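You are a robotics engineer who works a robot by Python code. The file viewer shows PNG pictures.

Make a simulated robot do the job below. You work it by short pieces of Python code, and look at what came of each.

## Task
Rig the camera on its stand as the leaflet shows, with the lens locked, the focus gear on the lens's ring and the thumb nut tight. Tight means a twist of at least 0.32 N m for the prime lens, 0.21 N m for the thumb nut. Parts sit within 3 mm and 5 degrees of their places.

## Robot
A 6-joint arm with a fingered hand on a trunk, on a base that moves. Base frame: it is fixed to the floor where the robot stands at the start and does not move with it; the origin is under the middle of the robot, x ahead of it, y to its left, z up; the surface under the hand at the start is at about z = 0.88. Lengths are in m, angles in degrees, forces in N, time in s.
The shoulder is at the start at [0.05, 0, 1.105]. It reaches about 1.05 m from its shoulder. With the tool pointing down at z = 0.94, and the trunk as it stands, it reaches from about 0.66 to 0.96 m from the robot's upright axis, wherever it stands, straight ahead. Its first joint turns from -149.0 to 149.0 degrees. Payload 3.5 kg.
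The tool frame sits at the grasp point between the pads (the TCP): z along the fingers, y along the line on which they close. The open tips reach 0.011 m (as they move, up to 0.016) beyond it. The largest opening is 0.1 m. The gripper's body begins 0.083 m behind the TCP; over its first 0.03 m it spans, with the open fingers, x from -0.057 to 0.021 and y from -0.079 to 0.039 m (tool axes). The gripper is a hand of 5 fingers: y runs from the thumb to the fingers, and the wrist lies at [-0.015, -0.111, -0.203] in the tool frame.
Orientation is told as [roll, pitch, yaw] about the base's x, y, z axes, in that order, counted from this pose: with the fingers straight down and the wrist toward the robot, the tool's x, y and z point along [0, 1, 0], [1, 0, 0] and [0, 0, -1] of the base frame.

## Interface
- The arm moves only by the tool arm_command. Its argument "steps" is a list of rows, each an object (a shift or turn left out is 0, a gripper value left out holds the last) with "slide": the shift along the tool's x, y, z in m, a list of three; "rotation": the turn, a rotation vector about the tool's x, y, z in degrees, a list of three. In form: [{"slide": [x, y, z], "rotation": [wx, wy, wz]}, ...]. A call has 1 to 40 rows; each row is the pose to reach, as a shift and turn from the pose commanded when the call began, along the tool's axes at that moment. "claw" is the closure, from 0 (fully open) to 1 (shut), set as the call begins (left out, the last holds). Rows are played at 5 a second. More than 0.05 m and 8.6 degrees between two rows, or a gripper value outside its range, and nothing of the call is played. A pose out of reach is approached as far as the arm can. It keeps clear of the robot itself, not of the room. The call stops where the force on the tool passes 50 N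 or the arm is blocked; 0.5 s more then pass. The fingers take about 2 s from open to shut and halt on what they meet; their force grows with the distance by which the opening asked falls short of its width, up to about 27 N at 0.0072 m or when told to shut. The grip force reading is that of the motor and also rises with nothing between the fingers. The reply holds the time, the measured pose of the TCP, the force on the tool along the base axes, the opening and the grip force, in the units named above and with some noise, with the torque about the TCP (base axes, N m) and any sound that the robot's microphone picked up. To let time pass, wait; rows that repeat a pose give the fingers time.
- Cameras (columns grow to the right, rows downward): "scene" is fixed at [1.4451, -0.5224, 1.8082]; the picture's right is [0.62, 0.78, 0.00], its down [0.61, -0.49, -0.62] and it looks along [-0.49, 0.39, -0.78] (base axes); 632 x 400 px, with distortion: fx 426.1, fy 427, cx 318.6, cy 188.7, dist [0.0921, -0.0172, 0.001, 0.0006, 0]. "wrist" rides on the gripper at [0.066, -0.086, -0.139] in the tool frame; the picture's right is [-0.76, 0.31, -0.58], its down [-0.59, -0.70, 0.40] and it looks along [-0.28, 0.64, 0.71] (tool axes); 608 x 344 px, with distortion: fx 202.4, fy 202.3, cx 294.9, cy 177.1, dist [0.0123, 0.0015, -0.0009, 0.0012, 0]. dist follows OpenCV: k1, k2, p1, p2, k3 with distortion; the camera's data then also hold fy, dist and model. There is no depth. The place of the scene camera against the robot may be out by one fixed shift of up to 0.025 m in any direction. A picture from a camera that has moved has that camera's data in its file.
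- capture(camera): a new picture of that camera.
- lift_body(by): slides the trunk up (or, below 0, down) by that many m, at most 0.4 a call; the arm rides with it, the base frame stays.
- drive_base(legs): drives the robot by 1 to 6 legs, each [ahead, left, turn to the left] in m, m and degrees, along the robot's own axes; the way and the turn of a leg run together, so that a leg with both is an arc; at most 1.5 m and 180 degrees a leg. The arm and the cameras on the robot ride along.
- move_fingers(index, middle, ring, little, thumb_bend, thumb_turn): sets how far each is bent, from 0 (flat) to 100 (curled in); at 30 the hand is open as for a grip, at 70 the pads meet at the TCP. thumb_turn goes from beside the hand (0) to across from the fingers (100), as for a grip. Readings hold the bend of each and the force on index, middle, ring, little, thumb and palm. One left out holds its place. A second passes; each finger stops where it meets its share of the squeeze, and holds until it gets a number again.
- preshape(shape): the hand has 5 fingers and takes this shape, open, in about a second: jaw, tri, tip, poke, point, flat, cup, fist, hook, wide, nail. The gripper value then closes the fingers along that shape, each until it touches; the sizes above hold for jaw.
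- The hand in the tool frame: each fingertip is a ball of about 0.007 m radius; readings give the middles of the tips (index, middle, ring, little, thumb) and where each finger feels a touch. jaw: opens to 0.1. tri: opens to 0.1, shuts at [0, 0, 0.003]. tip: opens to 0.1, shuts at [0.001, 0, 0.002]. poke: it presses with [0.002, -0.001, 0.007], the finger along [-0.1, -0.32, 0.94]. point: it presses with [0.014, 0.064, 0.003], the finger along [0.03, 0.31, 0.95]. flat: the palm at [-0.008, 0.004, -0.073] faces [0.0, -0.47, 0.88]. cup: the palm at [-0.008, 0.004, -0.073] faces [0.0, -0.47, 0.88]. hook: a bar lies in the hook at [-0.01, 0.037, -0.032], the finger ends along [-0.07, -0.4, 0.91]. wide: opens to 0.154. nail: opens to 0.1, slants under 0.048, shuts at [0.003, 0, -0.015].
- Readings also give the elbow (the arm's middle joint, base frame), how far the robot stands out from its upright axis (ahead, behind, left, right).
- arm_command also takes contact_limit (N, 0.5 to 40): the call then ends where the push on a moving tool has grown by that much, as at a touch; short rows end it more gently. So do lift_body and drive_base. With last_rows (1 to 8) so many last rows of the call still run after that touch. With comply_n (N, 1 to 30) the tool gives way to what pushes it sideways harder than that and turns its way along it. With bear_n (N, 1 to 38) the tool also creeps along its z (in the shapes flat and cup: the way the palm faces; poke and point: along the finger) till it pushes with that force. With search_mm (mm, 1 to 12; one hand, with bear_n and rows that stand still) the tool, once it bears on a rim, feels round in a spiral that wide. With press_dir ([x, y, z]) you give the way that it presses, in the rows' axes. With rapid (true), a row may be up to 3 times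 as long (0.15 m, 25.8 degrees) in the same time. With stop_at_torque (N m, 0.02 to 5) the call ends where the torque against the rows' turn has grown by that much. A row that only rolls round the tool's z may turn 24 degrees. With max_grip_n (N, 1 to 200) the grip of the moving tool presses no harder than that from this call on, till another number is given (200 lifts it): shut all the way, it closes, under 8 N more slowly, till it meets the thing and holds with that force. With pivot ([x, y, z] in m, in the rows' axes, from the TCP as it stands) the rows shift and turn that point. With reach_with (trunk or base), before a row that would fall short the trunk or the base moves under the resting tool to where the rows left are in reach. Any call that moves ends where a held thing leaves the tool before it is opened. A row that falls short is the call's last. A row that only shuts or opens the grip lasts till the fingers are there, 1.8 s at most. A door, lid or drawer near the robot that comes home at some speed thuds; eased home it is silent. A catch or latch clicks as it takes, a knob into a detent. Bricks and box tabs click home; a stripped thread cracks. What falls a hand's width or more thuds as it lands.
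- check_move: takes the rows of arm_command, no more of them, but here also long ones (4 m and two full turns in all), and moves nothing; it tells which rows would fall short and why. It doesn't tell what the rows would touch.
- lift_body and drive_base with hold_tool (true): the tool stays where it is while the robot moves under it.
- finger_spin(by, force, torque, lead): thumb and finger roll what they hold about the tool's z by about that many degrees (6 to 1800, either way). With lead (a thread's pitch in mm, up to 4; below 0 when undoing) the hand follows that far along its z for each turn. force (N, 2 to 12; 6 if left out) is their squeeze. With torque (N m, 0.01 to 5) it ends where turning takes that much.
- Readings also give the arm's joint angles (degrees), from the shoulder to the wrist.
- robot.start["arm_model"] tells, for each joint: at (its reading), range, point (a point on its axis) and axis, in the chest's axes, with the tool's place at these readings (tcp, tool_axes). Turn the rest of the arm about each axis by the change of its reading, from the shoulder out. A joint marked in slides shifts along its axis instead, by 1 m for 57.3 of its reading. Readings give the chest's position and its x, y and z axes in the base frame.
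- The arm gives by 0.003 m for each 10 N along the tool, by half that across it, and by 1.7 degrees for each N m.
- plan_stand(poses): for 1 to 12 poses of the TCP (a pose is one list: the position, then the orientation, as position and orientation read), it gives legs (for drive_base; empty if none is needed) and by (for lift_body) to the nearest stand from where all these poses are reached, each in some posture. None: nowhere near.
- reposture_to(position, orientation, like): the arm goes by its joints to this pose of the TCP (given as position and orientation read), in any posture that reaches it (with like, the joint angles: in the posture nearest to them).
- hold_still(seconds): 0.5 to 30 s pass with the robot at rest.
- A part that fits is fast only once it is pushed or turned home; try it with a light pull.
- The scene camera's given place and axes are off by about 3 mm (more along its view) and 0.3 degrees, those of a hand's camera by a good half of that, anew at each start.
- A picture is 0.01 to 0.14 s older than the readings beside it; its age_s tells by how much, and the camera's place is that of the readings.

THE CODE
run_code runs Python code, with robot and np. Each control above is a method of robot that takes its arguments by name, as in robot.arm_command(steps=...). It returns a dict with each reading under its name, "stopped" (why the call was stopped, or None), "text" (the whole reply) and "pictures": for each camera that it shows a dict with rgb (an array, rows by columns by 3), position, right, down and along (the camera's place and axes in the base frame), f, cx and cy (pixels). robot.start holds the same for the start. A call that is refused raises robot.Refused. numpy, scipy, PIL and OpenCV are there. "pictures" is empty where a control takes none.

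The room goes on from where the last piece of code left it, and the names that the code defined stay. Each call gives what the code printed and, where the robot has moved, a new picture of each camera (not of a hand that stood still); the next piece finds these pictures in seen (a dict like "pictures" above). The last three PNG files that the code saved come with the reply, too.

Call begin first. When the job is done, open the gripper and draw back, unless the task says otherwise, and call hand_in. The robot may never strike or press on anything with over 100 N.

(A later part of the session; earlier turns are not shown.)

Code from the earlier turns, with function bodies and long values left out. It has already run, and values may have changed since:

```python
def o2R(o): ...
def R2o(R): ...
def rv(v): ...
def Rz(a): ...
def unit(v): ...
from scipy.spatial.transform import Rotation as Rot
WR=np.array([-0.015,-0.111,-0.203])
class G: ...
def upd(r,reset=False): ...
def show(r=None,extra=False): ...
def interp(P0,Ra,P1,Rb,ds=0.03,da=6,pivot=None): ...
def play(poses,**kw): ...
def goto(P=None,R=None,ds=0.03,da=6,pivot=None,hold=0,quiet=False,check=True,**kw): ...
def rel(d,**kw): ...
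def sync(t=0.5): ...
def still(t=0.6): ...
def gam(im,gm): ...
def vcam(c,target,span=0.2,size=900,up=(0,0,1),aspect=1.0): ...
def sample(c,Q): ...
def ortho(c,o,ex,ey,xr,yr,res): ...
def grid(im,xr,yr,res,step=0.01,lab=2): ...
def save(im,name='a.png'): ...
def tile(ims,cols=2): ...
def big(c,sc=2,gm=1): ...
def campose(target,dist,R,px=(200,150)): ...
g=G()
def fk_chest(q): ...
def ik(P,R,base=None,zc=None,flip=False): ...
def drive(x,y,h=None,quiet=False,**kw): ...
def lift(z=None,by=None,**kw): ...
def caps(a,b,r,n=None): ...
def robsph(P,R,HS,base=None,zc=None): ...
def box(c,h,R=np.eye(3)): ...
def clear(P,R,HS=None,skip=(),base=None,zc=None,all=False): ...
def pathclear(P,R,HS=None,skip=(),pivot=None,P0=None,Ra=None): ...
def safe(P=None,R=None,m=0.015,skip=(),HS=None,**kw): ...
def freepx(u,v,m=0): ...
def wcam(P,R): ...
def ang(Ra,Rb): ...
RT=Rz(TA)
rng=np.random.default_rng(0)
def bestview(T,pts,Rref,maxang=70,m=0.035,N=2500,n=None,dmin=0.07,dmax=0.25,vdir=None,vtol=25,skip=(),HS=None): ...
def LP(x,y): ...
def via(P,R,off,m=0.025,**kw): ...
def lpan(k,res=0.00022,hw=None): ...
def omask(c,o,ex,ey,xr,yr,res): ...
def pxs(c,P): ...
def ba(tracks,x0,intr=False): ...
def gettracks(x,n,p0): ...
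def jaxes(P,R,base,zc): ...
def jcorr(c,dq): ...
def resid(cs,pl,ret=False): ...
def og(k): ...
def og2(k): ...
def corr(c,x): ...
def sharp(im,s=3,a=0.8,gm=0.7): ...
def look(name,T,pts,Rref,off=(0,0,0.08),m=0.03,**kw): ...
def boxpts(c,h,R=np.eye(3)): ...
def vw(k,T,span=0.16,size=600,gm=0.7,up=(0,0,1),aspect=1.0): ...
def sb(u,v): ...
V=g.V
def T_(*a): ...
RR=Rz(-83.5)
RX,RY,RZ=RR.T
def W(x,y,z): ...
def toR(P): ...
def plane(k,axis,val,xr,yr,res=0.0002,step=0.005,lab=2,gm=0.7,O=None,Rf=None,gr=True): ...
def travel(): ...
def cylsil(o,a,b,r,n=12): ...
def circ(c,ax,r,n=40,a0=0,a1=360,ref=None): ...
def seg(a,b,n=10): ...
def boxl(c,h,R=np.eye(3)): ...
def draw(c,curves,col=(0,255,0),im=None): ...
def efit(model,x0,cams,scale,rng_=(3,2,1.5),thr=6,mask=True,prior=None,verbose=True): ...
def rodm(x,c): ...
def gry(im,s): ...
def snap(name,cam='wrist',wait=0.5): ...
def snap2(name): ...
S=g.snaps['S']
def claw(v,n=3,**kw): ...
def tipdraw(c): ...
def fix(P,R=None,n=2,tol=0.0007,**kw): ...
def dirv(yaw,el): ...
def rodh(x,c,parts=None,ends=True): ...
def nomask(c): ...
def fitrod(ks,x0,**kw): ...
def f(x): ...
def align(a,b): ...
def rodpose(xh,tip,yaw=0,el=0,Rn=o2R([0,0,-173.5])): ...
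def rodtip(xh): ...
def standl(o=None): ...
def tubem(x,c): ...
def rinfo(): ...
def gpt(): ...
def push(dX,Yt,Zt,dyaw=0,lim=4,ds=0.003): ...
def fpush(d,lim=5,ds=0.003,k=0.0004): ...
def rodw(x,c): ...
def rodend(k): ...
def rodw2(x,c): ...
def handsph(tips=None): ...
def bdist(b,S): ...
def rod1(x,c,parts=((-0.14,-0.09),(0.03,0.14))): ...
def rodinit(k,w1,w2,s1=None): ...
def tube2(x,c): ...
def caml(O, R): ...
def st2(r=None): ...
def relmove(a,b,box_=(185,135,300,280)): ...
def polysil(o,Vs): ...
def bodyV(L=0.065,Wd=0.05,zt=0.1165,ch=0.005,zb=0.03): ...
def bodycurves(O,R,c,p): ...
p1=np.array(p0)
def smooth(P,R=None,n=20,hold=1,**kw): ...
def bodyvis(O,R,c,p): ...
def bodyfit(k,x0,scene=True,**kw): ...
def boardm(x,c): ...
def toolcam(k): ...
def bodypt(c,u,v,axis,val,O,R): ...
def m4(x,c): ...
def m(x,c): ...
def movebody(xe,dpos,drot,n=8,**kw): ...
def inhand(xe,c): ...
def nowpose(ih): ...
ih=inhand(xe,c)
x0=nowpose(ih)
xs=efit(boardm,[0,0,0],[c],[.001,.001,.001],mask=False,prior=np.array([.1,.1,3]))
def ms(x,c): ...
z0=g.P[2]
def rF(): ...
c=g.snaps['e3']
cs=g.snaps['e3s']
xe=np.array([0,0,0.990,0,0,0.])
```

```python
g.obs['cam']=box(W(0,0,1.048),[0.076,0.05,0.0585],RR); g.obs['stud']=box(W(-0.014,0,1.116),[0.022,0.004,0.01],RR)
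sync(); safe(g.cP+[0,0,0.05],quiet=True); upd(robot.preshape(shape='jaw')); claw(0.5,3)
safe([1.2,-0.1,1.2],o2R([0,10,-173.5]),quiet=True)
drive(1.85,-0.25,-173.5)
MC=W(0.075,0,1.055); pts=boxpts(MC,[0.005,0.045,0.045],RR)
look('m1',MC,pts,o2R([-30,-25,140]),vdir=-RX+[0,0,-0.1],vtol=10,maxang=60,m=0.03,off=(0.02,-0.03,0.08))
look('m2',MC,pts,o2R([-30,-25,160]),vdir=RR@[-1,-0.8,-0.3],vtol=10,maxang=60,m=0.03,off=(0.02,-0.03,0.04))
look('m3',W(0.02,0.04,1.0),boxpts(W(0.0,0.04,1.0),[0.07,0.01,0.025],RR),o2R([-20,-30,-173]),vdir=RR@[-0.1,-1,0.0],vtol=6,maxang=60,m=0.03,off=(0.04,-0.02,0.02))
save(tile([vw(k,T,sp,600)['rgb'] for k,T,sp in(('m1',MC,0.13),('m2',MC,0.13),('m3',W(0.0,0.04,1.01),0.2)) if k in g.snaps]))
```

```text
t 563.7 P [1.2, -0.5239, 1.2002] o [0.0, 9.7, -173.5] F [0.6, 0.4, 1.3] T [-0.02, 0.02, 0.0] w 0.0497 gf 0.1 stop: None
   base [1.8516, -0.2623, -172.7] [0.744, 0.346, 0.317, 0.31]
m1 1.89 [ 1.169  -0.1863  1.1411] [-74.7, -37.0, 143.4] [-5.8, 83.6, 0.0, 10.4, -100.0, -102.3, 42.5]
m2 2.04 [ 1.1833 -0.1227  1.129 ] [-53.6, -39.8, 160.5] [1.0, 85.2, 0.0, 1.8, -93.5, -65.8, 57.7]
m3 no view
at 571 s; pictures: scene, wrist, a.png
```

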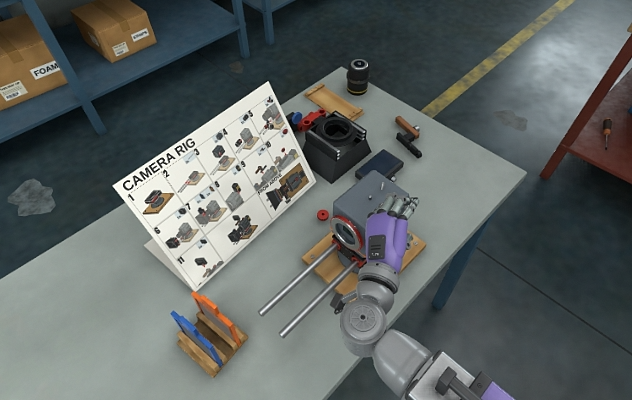

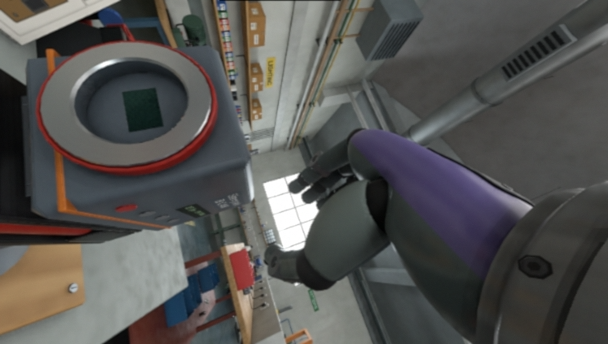

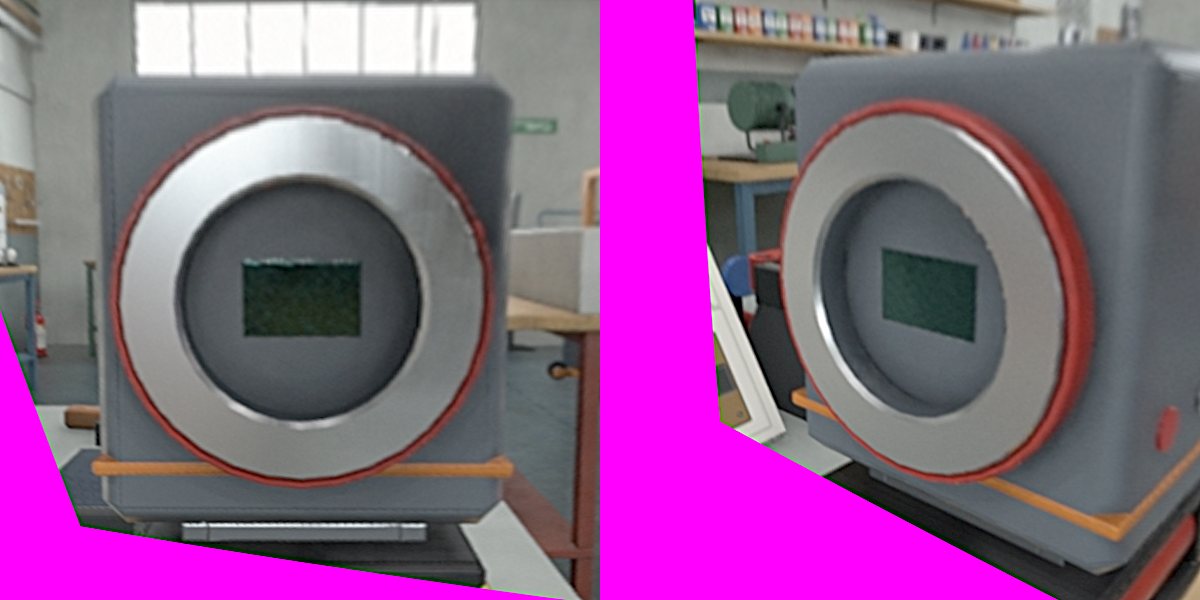

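```python
def mm(x,c):
    O=W(*x[:3]); return [circ(O,RX,x[3],40),circ(O,RX,x[4],40)]
xm=efit(mm,[0.077,0,1.0555,0.0385,0.027],[g.snaps['m1'],g.snaps['m2']],[.002,.001,.001,.001,.001],rng_=(3,2,1.2))
T_(('m1',243,262),('m2',283,248));T_(('m1',361,337),('m2',376,343))
print(toR(T_(('m1',243,262),('m2',283,248))),toR(T_(('m1',361,337),('m2',376,343))))
save(tile([plane('m1','x',xm[0],(-0.06,0.06),(0.99,1.11),0.0002),draw(V['m2'],mm(xm,0))]))
safe(g.cP+[0.03,-0.02,0.08],quiet=True); travel()
drive(1.78,0.6,-150,quiet=True); drive(1.45,0.92,-110,quiet=True); drive(0.62,0.98,-83.5)
```

```text
fit [0.0753 0.0002 1.0548 0.0392 0.0265] n 135 med 0.37
[ 1.0921 -0.1855  1.0631] [array([-0.2, -0.8]), array([0.2, 0.8])]
[ 1.1191 -0.1823  1.0458] [array([-0.3, -0.9]), array([0.1, 1. ])]
[ 1.0921 -0.1855  1.0631] [array([-0.2, -0.8]), array([0.2, 0.8])]
[ 1.1191 -0.1823  1.0458] [array([-0.3, -0.9]), array([0.1, 1. ])]
[ 0.066  -0.0132  1.0631] [0.0659 0.014  1.0458]
Traceback (most recent call last):
  File "code91", line 8, in <module>
    safe(g.cP+[0.03,-0.02,0.08],quiet=True); travel()
                                             ~~~~~~^^
  File "code27", line 6, in travel
    return safe(P,R,quiet=True)
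RuntimeError: unreachable: would fall short: row 1, 2, 3, 4, 5, 6 (row 1: joint 3 at its end (1 is at the shoulder); short by 0.015 m and 6.0 degrees; another posture of the arm reaches the last pose; with reach_with the robot looks for a place from which the rows are in reach)
fingertips at the last pose, as now bent (base frame): [[1.271, -0.344, 1.232], [1.268, -0.327, 1.232], [1.265, -0.312, 1.235], [1.256, -0.298, 1.247], [1.328, -0.331, 1.261]]
at 572 s; pictures: scene, wrist, a.png
```

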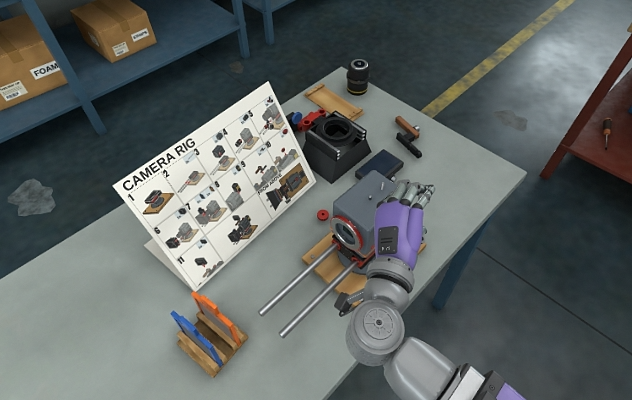

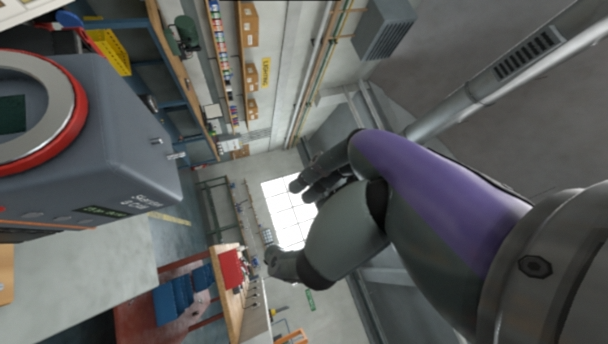

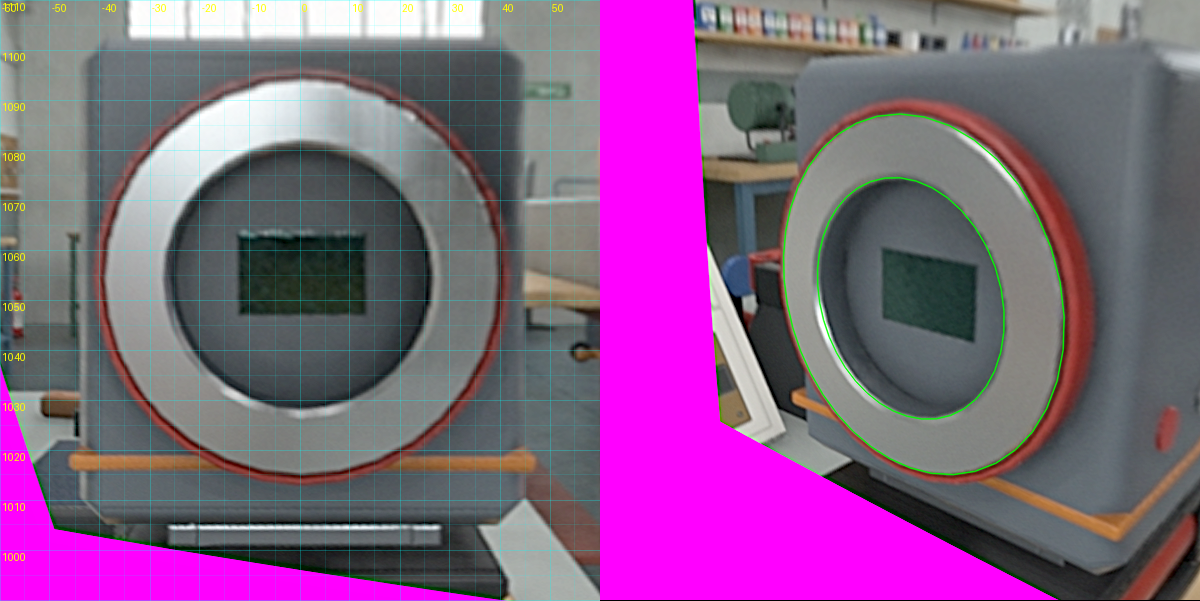

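```python
def travel(o=(0,25,0),p=(0.57,0,1.25),**kw):
    b=g.r['robot x, y, heading']; Rb=Rz(b[2]); P=np.array([b[0],b[1],0])+Rb@p; R=Rb@o2R(o)
    if g.cP[2]<1.2: safe([g.cP[0],g.cP[1],1.2],quiet=True,**kw)
    return safe(P,R,quiet=True,pivot=WR,**kw)
travel()
drive(1.78,0.6,-150,quiet=True); drive(1.45,0.92,-110,quiet=True); drive(0.60,0.98,-83.5)
g.obs['rods']=box([0.63,0.179,0.888],[0.10,0.037,0.012],RT)
LCt=np.array([0.6218,0.2889,0.93]); pts=boxpts(LCt,[0.036,0.036,0.052],RT)
look('l1',LCt,pts,o2R([-30,-25,-83]),vdir=RT@[0,-1,-0.1],vtol=10,maxang=60,m=0.03,off=(0,0.03,0.08))
look('l2',LCt,pts,o2R([-20,-10,-120]),vdir=RT@[-1,-0.3,-0.8],vtol=12,maxang=60,m=0.03,off=(0,0.03,0.08))
save(tile([vw(k,LCt,0.15,600,gm=0.6)['rgb'] for k in('l1','l2') if k in g.snaps]))
```

```text
t 592.0 P [0.6827, 0.4128, 1.2478] o [-0.3, 24.7, -82.4] F [0.4, 0.0, 1.1] T [-0.04, 0.0, -0.03] w 0.0497 gf 0.1 stop: None
   base [0.6056, 0.9774, -82.3] [0.64, 0.35, 0.31, 0.316]
l1 no view
l2 1.78 [0.5427 0.331  0.9808] [-34.9, -9.6, -122.7] [-2.1, 82.7, 0.0, 3.7, -57.6, -73.8, 45.9]
at 595 s; pictures: scene, wrist, a.png
```

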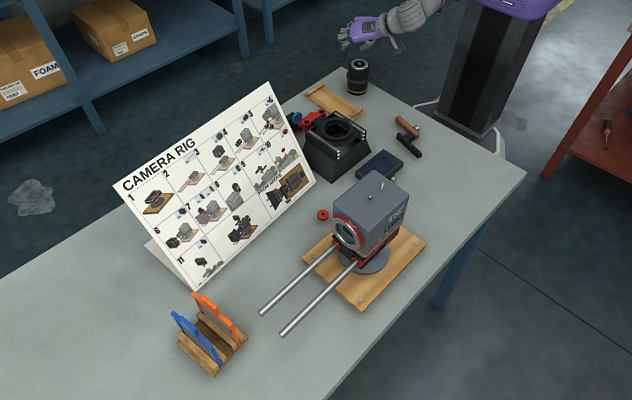

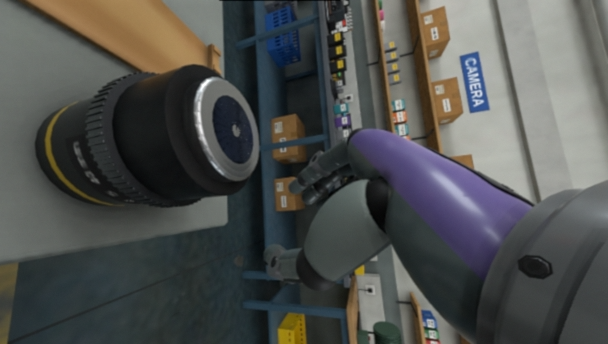

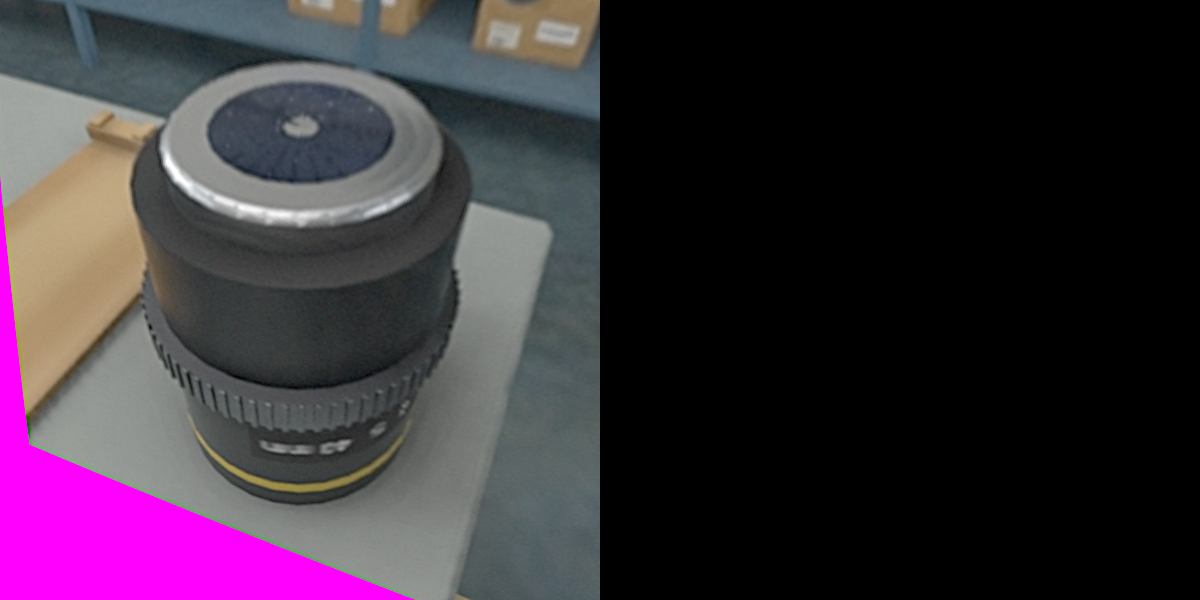

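```python
def lensm(x,c):
    O=np.array([x[0],x[1],0.88]); Z=np.array([0,0,1.]); o=c['position']; v=o-O; v[2]=0
    return cylsil(o,O+Z*0.06,O+Z*(x[3]-0.003),x[2],8)+cylsil(o,O+Z*0.005,O+Z*0.025,x[2],6)+[circ(O+Z*x[3],Z,x[2],16,-70,70,ref=v),circ(O+Z*x[4],Z,x[5],16,110,250,ref=v),circ(O+Z*x[4],Z,x[6],24,0,360,ref=v),circ(O,Z,x[2],12,-50,50,ref=v)]
xl=efit(lensm,[0.6218,0.2889,0.033,0.087,0.097,0.0245,0.017],[g.snaps[k] for k in('l2','a1','a2','a3')],[.001]*7,rng_=(3,2,1.2),thr=4)
O=np.array([xl[0],xl[1],0.88]); v=g.snaps['l2']['position']-O; v[2]=0
ring=[circ(O+[0,0,h],[0,0,1],0.037,20,-90,90,ref=v) for h in(0.046,0.056)]
save(tile([draw(V['l2'],lensm(xl,V['l2'])+ring),draw(vw('a3',LCt,0.15,600),lensm(xl,g.snaps['a3']))]))
claw(0.0,5); HS=handsph()
for az in(-83.5,-60,-40,-110):
    z=dirv(az,0); x_=np.array([0,0,-1.]); Rg=np.c_[x_,np.cross(z,x_),z]; P=O+[0,0,0.031]-Rg@[0,0,-0.02]
    print(az,ik(P,Rg),clear(P,Rg,all=True),ik(P-z*0.08,Rg)[0])
```

```text
<string>:4: RuntimeWarning: invalid value encountered in sqrt
fit [0.6214 0.2887 0.0335 0.0898 0.0985 0.025  0.0175] n 314 med 0.28
-83.5 (array([ 22.1,  60.2,   0. ,   4.6, 107.2, -62.6, 146. ]), True) {'table': -0.01, 'lens': 0.003, 'rods': 0.042, 'handle': 0.13} [ 26.1  56.    0.    1.  106.5 -67.1 142.6]
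-60 (array([ 26. ,  63.8,   0. ,   8.6,  92. , -85.9, 153.8]), True) {'table': -0.041, 'lens': 0.004, 'rods': 0.022, 'handle': 0.127} [ 32.6  61.7   0.    6.1  89.  -91.8 151.7]
-40 (array([  26. ,   66.5,    0. ,   12.5,   83.7, -104.1,  155.8]), True) {'table': -0.024, 'lens': 0.004, 'rods': 0.011, 'ff2': 0.119} [  33.    65.7    0.    11.2   80.4 -110.3  154. ]
-110 (array([ 11.9,  57.2,   0. ,   1.9, 144.2, -38.5, 119.4]), True) {'lens': 0.003, 'table': 0.007, 'rods': 0.022, 'handle': 0.127} [  8.4  51.9   0.   -1.7 152.4 -41.5 111.3]
at 598 s; pictures: scene, wrist, a.png
```

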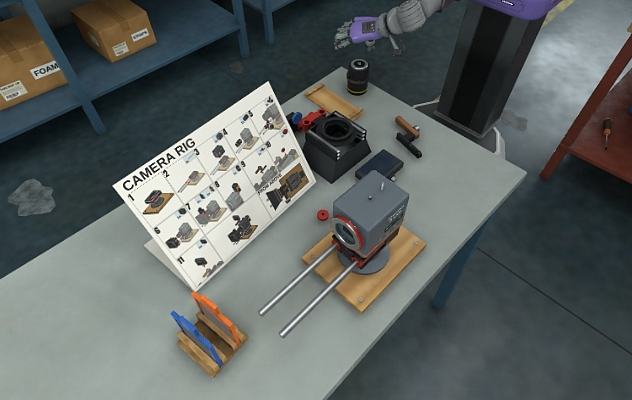

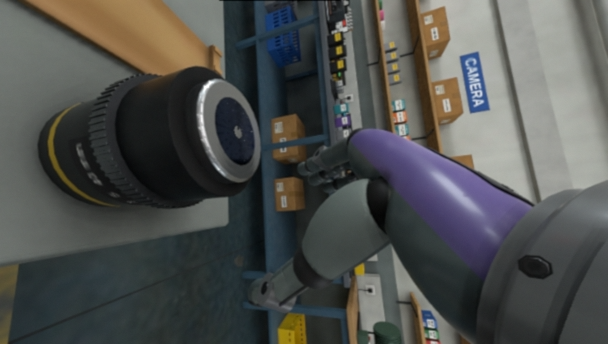

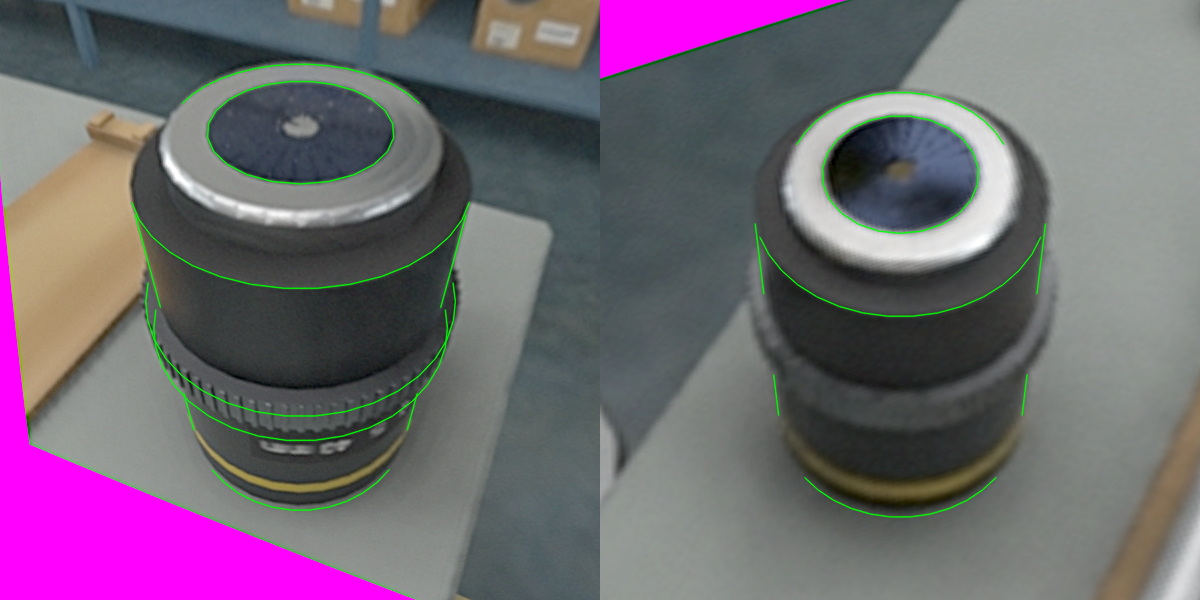

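```python
LO=np.array([xl[0],xl[1],0.88]); g.obs['lens']=box(LO+[0,0,0.049],[0.0355,0.0355,0.05]); g.obs['lens']['cyl']=True
g.obs['table']=box(np.array([1.1845,0.4135,0.83])+RT@[-0.348,-0.82,0],[0.348,0.82,0.05],RT)
az=-108; z=dirv(az,0); x_=np.array([0,0,-1.]); Rg=np.c_[x_,np.cross(z,x_),z]; GL=LO+[0,0,0.032]-Rg@[0,0,-0.02]
for b in[(0.15,0.95,-50),(0.05,0.9,-45),(0.2,1.05,-55)]:
    for zc in(1.2,1.1,1.0):
        print(b,zc,ik(GL,Rg,b,zc),ik(GL-z*0.08,Rg,b,zc)[0],ik(GL+[0,0,0.15],Rg,b,zc)[0])
print(clear(GL,Rg,all=True,base=(0.1,0.95,-50)),R2o(Rg))
```

```text
(0.15, 0.95, -50) 1.2 (array([  -3.3,   64.4,    0. ,    8.7, -133.8,  -34.6,   49.3]), True) [ -10.8   63.     0.     7.  -126.3  -40.7   44. ] [  -3.3   77.8    0.     5.9 -115.1  -26.9   27.7]
(0.15, 0.95, -50) 1.1 (array([  -3.3,   73.1,    0. ,    6.7, -122.8,  -29.2,   36.4]), True) [ -10.8   72.1    0.     4.8 -116.4  -35.9   31.4] [ -3.3  87.7   0.    5.2 -95.1 -24.3   5.5]
(0.15, 0.95, -50) 1.0 (array([  -3.3,   82.7,    0. ,    5.5, -105.8,  -25.2,   17.3]), True) [ -10.8   82.3    0.     3.5 -102.3  -32.6   14.4] [ -3.3  97.7   0.    5.5 -73.4 -25.3 -18.3]
(0.05, 0.9, -45) 1.2 (array([  -7.9,   65.9,    0. ,   10.9, -121.3,  -40.7,   38.6]), True) [ -15.3   65.2    0.     9.7 -115.6  -47.    35. ] [  -7.9   78.6    0.     8.2 -106.4  -35.5   19.8]
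(0.05, 0.9, -45) 1.1 (array([  -7.9,   74.2,    0. ,    8.9, -112.1,  -37. ,   26.8]), True) [ -15.3   73.7    0.     7.7 -107.8  -43.8   23.9] [ -7.9  87.8   0.    7.5 -93.2 -34.    3.8]
(0.05, 0.9, -45) 1.0 (array([  -7.9,   83.2,    0. ,    7.8, -100. ,  -34.5,   12. ]), True) [-15.3  82.9   0.    6.6 -98.  -41.7  10.5] [ -7.9  97.2   0.    7.8 -79.5 -34.6 -12.8]
(0.2, 1.05, -55) 1.2 (array([   1.1,   66.2,    0. ,   11.2, -146.8,  -27.8,   59.9]), True) [  -5.2   64.5    0.     8.8 -138.1  -32.7   52.8] [   1.1   78.7    0.     8.6 -126.4  -18.5   37.8]
(0.2, 1.05, -55) 1.1 (array([   1.1,   74.4,    0. ,    9.3, -135.5,  -21.4,   47.5]), True) [  -5.2   73.2    0.     6.7 -126.8  -26.8   39.9] [  1.1  87.9   0.    7.9 -98.  -15.    8.2]
(0.2, 1.05, -55) 1.0 (array([   1.1,   83.3,    0. ,    8.1, -113.9,  -16.3,   24.7]), True) [  -5.2   82.7    0.     5.5 -108.1  -22.3   19.4] [  1.1  97.1   0.    8.2 -65.  -16.4 -26. ]
{'lens': 0.004, 'table': 0.008, 'rods': 0.024, 'handle': 0.127} [-90.   0. -18.]
at 598 s; pictures: none, as the robot has not moved
```

```python
safe(g.cP+[-0.02,0.03,0.12],quiet=True); travel()
drive(0.12,0.93,-48); lift(1.12)
P0=GL-z*0.085
safe(P0+[0,0,0.16],Rg,quiet=True,pivot=WR); safe(P0,Rg,quiet=True,m=0.01,ds=0.015,hold=1); fix(P0,Rg); show(extra=True); snap2('l3')
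c=g.snaps['l3']
save(tile([draw(vw('l3',LO+[0,0,0.04],0.24,600,gm=0.6),lensm(xl,c)),vw('l3s',g.P,0.36,600)['rgb']]))
```

```text
t 607.6 P [0.4984, 0.5023, 1.2493] o [-0.2, 25.1, -49.3] F [-0.2, -0.2, -0.1] T [-0.02, -0.01, -0.03] w 0.0998 gf 0.2 stop: None
   base [0.127, 0.9281, -48.9] [0.648, 0.337, 0.31, 0.32]
t 617.0 P [0.641, 0.3495, 0.9114] o [-90.4, 0.2, -17.9] F [0.1, -0.5, 0.4] T [-0.02, 0.0, 0.02] w 0.0998 gf 0.0 stop: None
   > joints allow a turn about the tool's z of: [150.0, -190.0]
    shape jaw
    bend [30.0, 30.0, 31.0, 30.0, 28.0, 98.0]
    finger forces [0.0, 0.0, 0.1, 0.0, 0.0, 0.1]
    fingertips [[0.0054, 0.0552, 0.0007], [-0.0108, 0.0565, 0.0034], [-0.0275, 0.0578, -0.0002], [-0.0426, 0.0524, -0.0215], [-0.0002, -0.0572, 0.0029]]
    joint angles [-13.3, 70.2, 0.0, 5.3, -116.1, -39.8, 32.0]
    trunk travel left (down, up) [-0.614, 0.096]
    robot x, y, heading [0.127, 0.9281, -49.0]
at 618 s; pictures: scene, wrist, a.png
```

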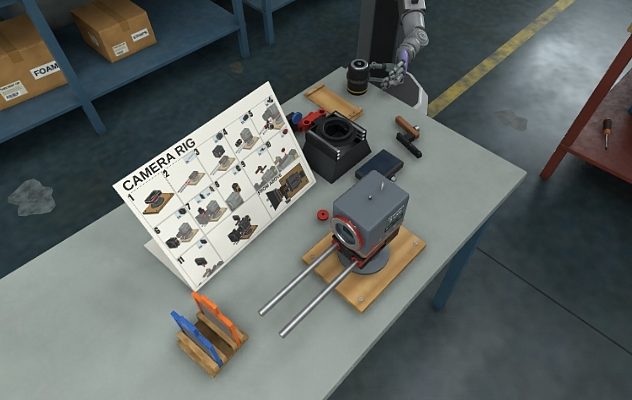

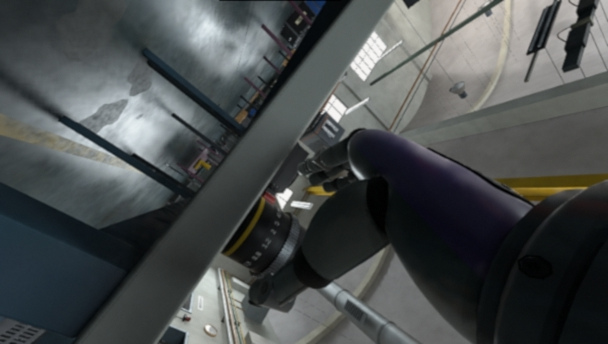

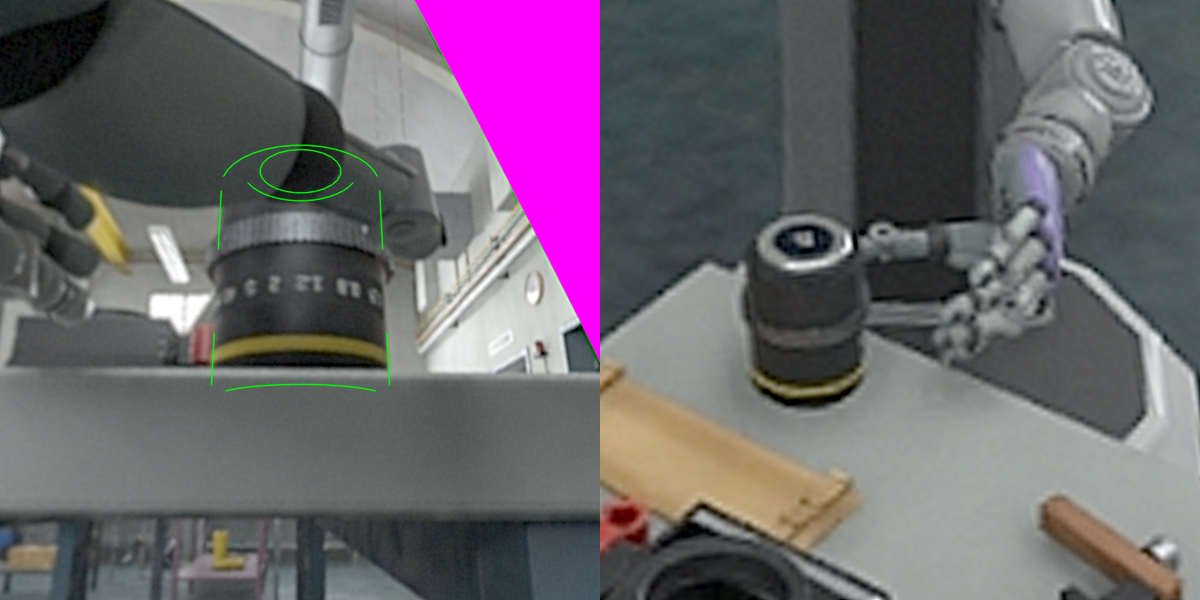

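```python
goto(g.cP+z*0.085,ds=0.006,contact_limit=2,hold=1); print(g.P-GL)
claw(1.0,10,max_grip_n=12); show(); print(g.r['finger forces'],g.r['fingertips'])
snap2('l4')
save(tile([draw(vw('l4',LO+[0,0,0.04],0.16,600,gm=0.6),lensm(xl,g.snaps['l4'])),draw(vw('l4s',g.P,0.25,600),lensm(xl,g.snaps['l4s']))]))
```

```text
t 621.3 P [0.617, 0.2699, 0.9118] o [-90.4, 0.2, -17.9] F [0.4, -0.3, 0.0] T [0.03, 0.01, -0.04] w 0.0998 gf 0.0 stop: None
   > joints allow a turn about the tool's z of: [150.0, -190.0]
[ 0.0018  0.0002 -0.0002]
t 625.3 P [0.6164, 0.2693, 0.9108] o [-90.2, 0.2, -17.9] F [1.47, -0.55, 0.04] T [0.05, 0.01, -0.07] w 0.0563 gf 12.2 stop: None
   > touch: [[0.0071, 0.0307, -0.0216], [-0.0114, 0.0267, -0.0038], [-0.0277, 0.0314, -0.0071], -, [-0.0001, -0.0338, -0.0038]]
   > joints allow a turn about the tool's z of: [150.0, -190.0]
[10.2, 3.5, 1.0, 0.0, 12.2, 0.1] [[0.006, 0.0392, 0.0041], [-0.0115, 0.0282, 0.0038], [-0.0272, 0.0363, 0.0001], [-0.0426, 0.044, -0.0155], [-0.0004, -0.036, 0.0029]]
at 626 s; pictures: scene, wrist, a.png
```

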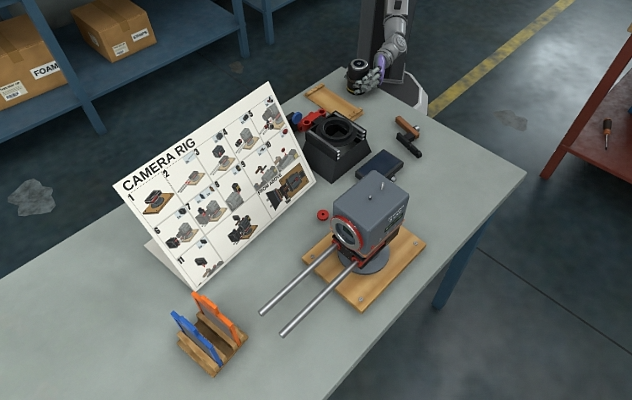

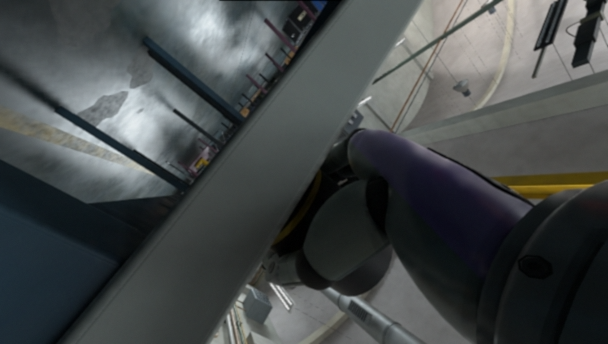

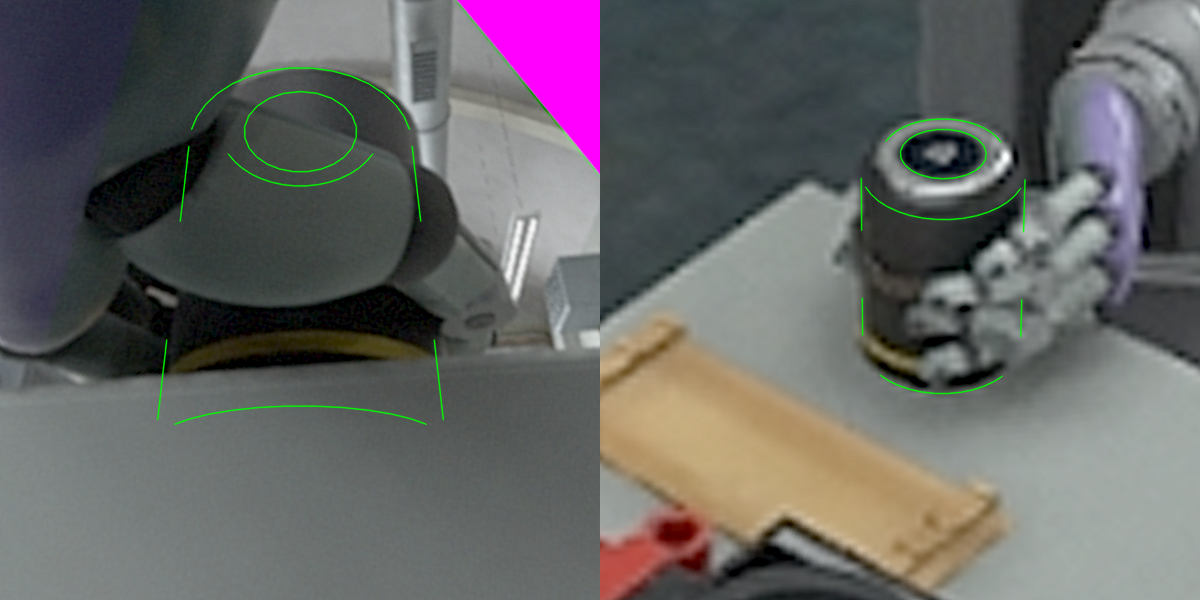

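```python
claw(1.0,12,max_grip_n=200); show(); print(g.r['finger forces'],g.r['fingertips'])
goto(g.cP+[0,0,0.012],ds=0.002,hold=3); print(g.r['finger forces'])
snap2('l5')
save(tile([draw(vw('l5',LO+[0,0,0.04],0.16,600,gm=0.6),lensm(xl,g.snaps['l5'])),draw(vw('l5s',g.P,0.25,600),lensm(xl,g.snaps['l5s']))]))
```

```text
t 628.4 P [0.6162, 0.2696, 0.9108] o [-90.3, 0.3, -17.7] F [0.99, -0.67, 0.18] T [0.14, 0.03, -0.05] w 0.0524 gf 27.3 stop: None
   > touch: [[0.0065, 0.0303, -0.0229], [-0.0113, 0.0239, -0.0004], [-0.0274, 0.031, -0.0086], [-0.0445, 0.0275, -0.0316], [-0.0005, -0.0338, -0.0038]]
   > joints allow a turn about the tool's z of: [150.0, -190.0]
[21.4, 7.7, 3.6, 0.8, 31.9, 0.0] [[0.0063, 0.0369, 0.0042], [-0.0105, 0.0276, 0.0041], [-0.027, 0.0347, 0.0004], [-0.0417, 0.0397, -0.0141], [-0.0004, -0.036, 0.0029]]
t 630.3 P [0.6156, 0.2696, 0.9238] o [-90.6, 0.1, -17.9] F [0.26, -0.15, -5.05] T [-0.09, 0.0, -0.03] w 0.0475 gf 27.2 stop: None
   > touch: [[0.0079, 0.0313, -0.0237], [-0.0114, 0.0291, -0.0129], [-0.0278, 0.0323, -0.0139], [-0.0443, 0.0282, -0.0305], [0.0006, -0.0331, -0.004]]
   > joints allow a turn about the tool's z of: [150.0, -190.0]
[17.6, 8.6, 4.2, 0.6, 32.1, 0.0]
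at 631 s; pictures: scene, wrist, a.png
```

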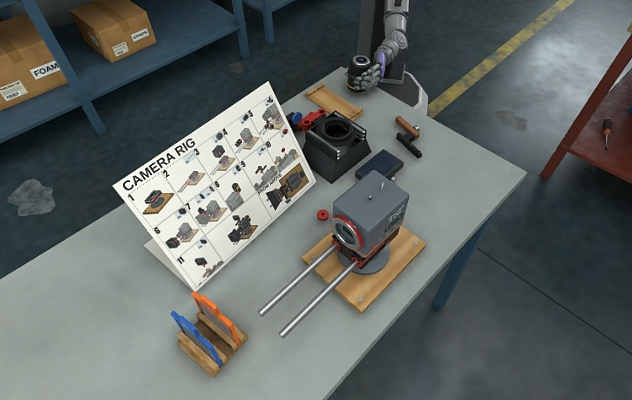

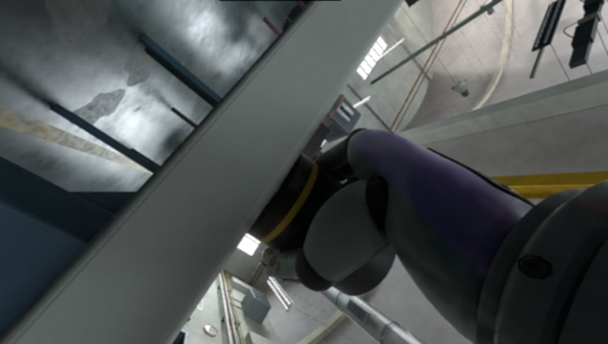

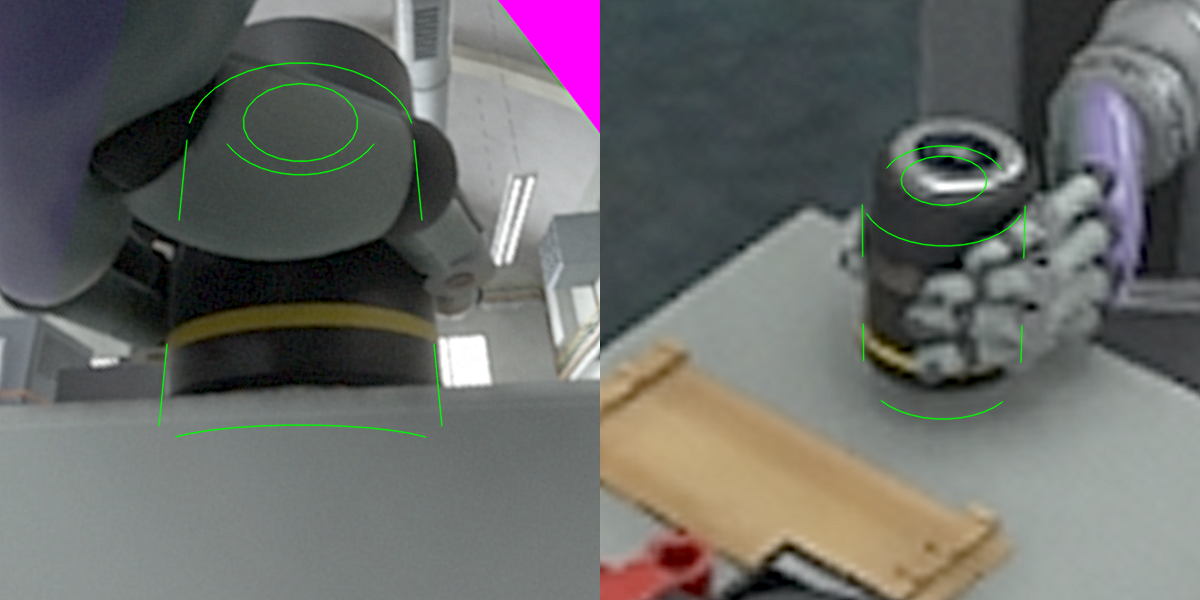

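```python
del g.obs['lens']
smooth(g.cP+[0,0,0.12],n=14); smooth(np.array([0.64,0.25,1.06]),o2R([0,0,-18]),n=26); show(); print(g.r['finger forces'])
snap2('l6'); still(4); snap2('l7'); show()
def lenscur(O,d,c,scene=None):
    """O: centre of the front face, d: axis towards the mount"""
    o=c['position']; v=o-O
    if c['rgb'].shape[1]==632:
        return cylsil(o,O+d*0.064,O+d*0.088,0.0335,8)+[circ(O+d*0.0985,d,0.025,24,0,360,ref=v)]
    return [circ(O,d,0.0325,30,100,260,ref=v),circ(O+d*0.0105,d,0.0337,16,-30,30,ref=v)]
c=g.snaps['l7'];cs=g.snaps['l7s']
Ol=g.P+g.R@[0.031,-0.002,-0.02]; d=g.R@[-1,0,0]
full=lambda O,d,c: [circ(O+d*h,d,r,40) for h,r in((0,0.0335),(0.09,0.0335),(0.0985,0.0255),(0.0555,0.037))]
save(tile([draw(vw('l7',Ol+d*0.03,0.16,600,gm=0.55),full(Ol,d,c)),draw(vw('l7s',Ol+d*0.03,0.22,600,gm=0.6),full(Ol,d,cs))]))
```

```text
t 640.3 P [0.6411, 0.2485, 1.0595] o [-0.1, -0.1, -18.0] F [0.1, -0.1, -5.2] T [0.08, -0.05, 0.04] w 0.051 gf 27.5 stop: None
   > touch: [[0.0068, 0.0305, -0.0257], [-0.0098, 0.0292, -0.0136], [-0.0288, 0.0314, -0.0142], -, [0.0003, -0.033, -0.004]]
   > joints allow a turn about the tool's z of: [120.0, -20.0]
[19.3, 6.8, 4.0, 0.0, 30.9, 0.0]
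t 645.3 P [0.6411, 0.2484, 1.0595] o [-0.1, -0.1, -18.0] F [0.07, -0.02, -5.32] T [0.08, -0.03, -0.02] w 0.0506 gf 27.1 stop: None
   > touch: [[0.0083, 0.0303, -0.0272], [-0.0102, 0.0299, -0.0125], [-0.0284, 0.0319, -0.015], -, [-0.0001, -0.0329, -0.004]]
at 645 s; pictures: scene, wrist, a.png
```

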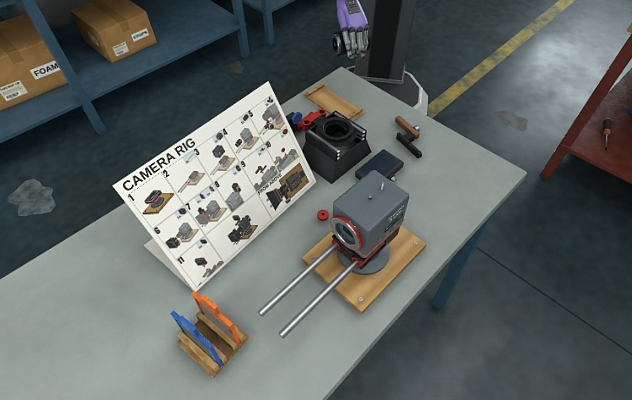

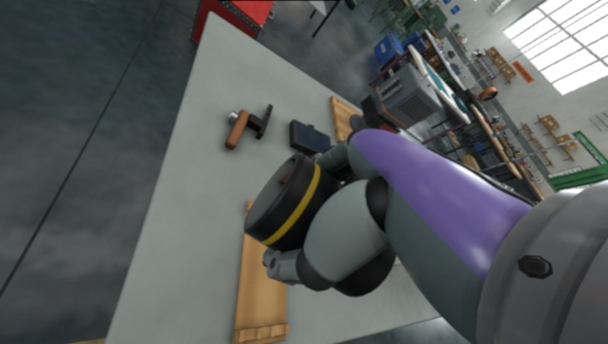

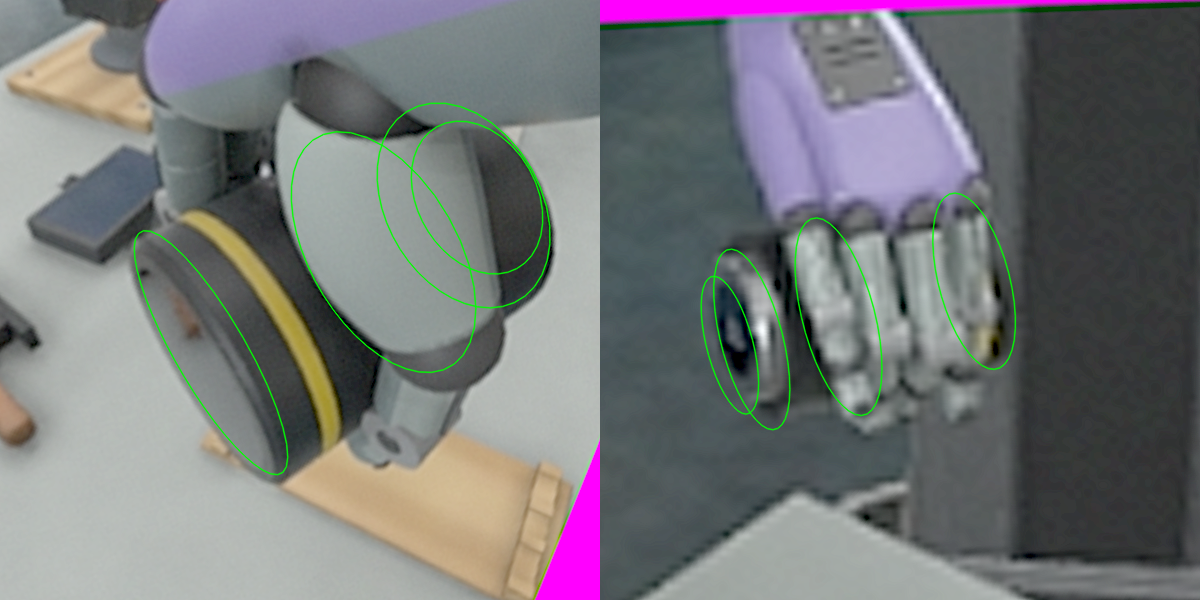

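```python
b=g.r['robot x, y, heading']; Rb=Rz(b[2]); smooth(np.array([b[0],b[1],0])+Rb@[0.67,0,1.16],Rb@o2R([0,0,0]),n=16); lift(1.2); print(g.P)
drive(0.8,0.93,-83.5,quiet=True); drive(1.45,0.92,-110,quiet=True); drive(1.78,0.6,-150,quiet=True); drive(1.85,0.0,-160)
Oh=np.array([0.031,-0.002,-0.02]); dh=np.array([-1.,0,0]); sp=Oh+dh*0.0985
Rn=o2R([0,0,-173.5]); cam_=np.array(S['position'])
cands=[]
for it in range(3000):
    R=rv(rng.normal(size=3)*50)@Rn; Q=np.array([1.15,-0.25,1.28])+rng.normal(size=3)*0.03; P=Q-R@sp
    v=unit(cam_-Q); a=np.degrees(np.arccos((R@dh)@v)); q,ok=ik(P,R)
    if not ok or a>50 or abs(q[5])<20 or abs(q[5])>105 or abs(q[4])>140 or abs(q[6])>150 or q[3]<2: continue
    S_=robsph(P,R,HS); t=(S_[:,:3]-Q)@v; dd=np.linalg.norm(S_[:,:3]-Q-np.outer(t,v),axis=1)-S_[:,3]
    if (dd[t>0]<0.028).any(): continue
    cands.append((ang(R,g.R),a,P,R,q))
cands.sort(key=lambda c:c[0]); print(len(cands))
for c_ in cands[:30:2]: print(round(c_[0]),round(c_[1]),c_[2],R2o(c_[3]).round(),c_[4])
```

```text
[0.5675 0.4215 1.2379]
t 669.9 P [1.2303, -0.2445, 1.2395] o [0.1, -0.2, -158.4] F [0.4, -1.1, -4.9] T [-0.06, 0.0, 0.0] w 0.0485 gf 27.2 stop: None
   > touch: [[0.0068, 0.0306, -0.02], [-0.0113, 0.0303, -0.014], [-0.0283, 0.0329, -0.0147], -, [0.0004, -0.031, -0.0052]]
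   base [1.853, 0.0046, -158.5] [0.736, 0.313, 0.31, 0.31]
72
77 44 [ 1.1402 -0.2918  1.1873] [-65. -18. 171.] [-18.8  93.8   0.   14.6 -82.5 -96.3  26.7]
83 46 [ 1.1205 -0.2286  1.2325] [-74.  -7. 167.] [-13.4  96.8   0.   15.7 -82.8 -99.6  10.1]
86 45 [ 1.0976 -0.2931  1.2041] [ -83.   -5. -127.] [-11.2  93.4   0.    5.3 -80.1 -32.7  -1.6]
87 39 [ 1.1546 -0.241   1.188 ] [ -86.   -2. -169.] [-17.2  91.3   0.    9.5 -87.6 -80.2   2.6]
87 39 [ 1.1072 -0.2229  1.1512] [-77.  -8. 165.] [ -12.4   89.7    0.    16.5  -84.5 -100.5   15.1]
87 36 [ 1.1735 -0.2317  1.1799] [ -87.   -5. -161.] [-17.4  89.8   0.    6.6 -90.4 -73.1   5.9]
90 40 [ 1.1321 -0.233   1.2341] [ -90.   -1. -161.] [-15.2  94.6   0.    8.6 -88.5 -70.7  -4.2]
92 34 [ 1.1064 -0.2585  1.257 ] [-74. -25. 164.] [ -14.9   95.6    0.    17.6  -94.1 -102.6   22.8]
92 43 [ 1.1182 -0.1965  1.2535] [ -92.  -17. -140.] [  -7.9   93.1    0.     3.8 -103.8  -43.9   20.2]
93 48 [ 1.1967 -0.2082  1.2544] [ -91.   21. -157.] [-16.5 100.7   0.    5.  -74.1 -72.7 -32.5]
94 37 [ 1.0888 -0.2989  1.2187] [ -90.  -38. -153.] [ -16.5   87.     0.    11.8 -113.5  -72.8   42.2]
95 46 [ 1.1955 -0.2189  1.219 ] [-95.  15. 178.] [-17.4  94.1   0.   10.3 -85.  -94.5 -18.4]
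97 44 [ 1.0983 -0.199   1.2701] [ -95.  -34. -146.] [  -8.8   90.7    0.     7.1 -116.7  -59.1   39.4]
97 36 [ 1.1775 -0.2242  1.1548] [-94.   5. 169.] [ -16.1   87.3    0.    13.1  -89.7 -101.4   -3.4]
98 46 [ 1.1067 -0.2403  1.207 ] [-97.  10. 175.] [-14.3  91.4   0.   15.5 -89.3 -93.2 -13.8]
at 670 s; pictures: scene, wrist
```

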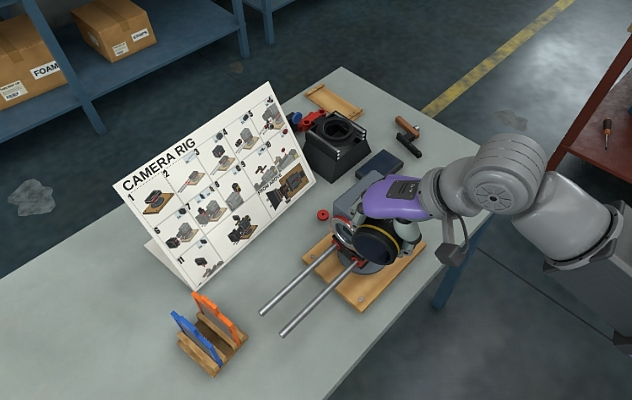

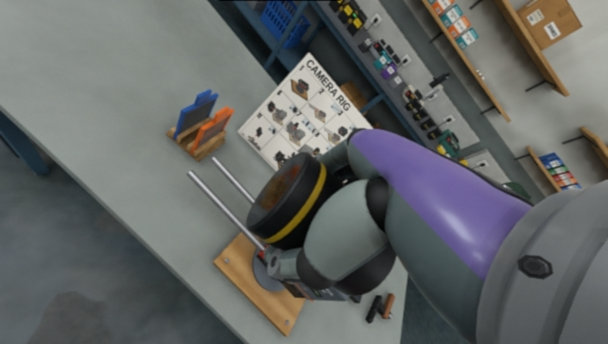

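```python
snap2('l8'); c=g.snaps['l8'];cs=g.snaps['l8s']
def lensaxis(x,c):
    return c['tP']+c['tR']@x[:3], c['tR']@-dirv(x[3],x[4])
def lensh(x,c):
    O,d=lensaxis(x,c); o=c['position']; v=o-O; up=c['tR']@[0,0,-1]
    if c['rgb'].shape[1]==632:
        O=O+c['right']*x[7]+c['down']*x[8]
        return [circ(O+d*x[5],d,0.0337,14,-50,70,ref=v),circ(O+d*x[6],d,0.0337,14,-50,70,ref=v),circ(O+d*0.001,d,0.0335,16,110,250,ref=v)]
    sl=cylsil(o,O+d*0.002,O+d*0.02,0.0335,6); sr=cylsil(o,O+d*0.066,O+d*0.086,0.0335,8); k=int((sr[0][0]-O)@(c['tR']@[0,1,0])>0)
    return [circ(O+d*0.001,d,0.0335,20,95,265,ref=v),circ(O+d*x[5],d,0.0337,20,-65,65,ref=v),circ(O+d*x[6],d,0.0337,20,-65,65,ref=v),sl[0][:4],sl[1],sr[k],circ(O+d*0.0893,d,0.0335,12,*((0,60) if k==0 else (-60,0)),ref=v)]
x0=np.array([0.032,-0.002,-0.018,0,-2,0.0105,0.015,0,0])
cv=vw('l8',g.P+g.R@[0,0,-0.02],0.16,700,gm=0.55); cv2_=vw('l8s',g.P+g.R@[0,0,-0.02],0.16,700,gm=0.55)
save(tile([draw(cv,lensh(x0,c)),draw(cv2_,lensh(x0,cs))]))
```

```text
at 670 s; pictures: scene, wrist, a.png
```

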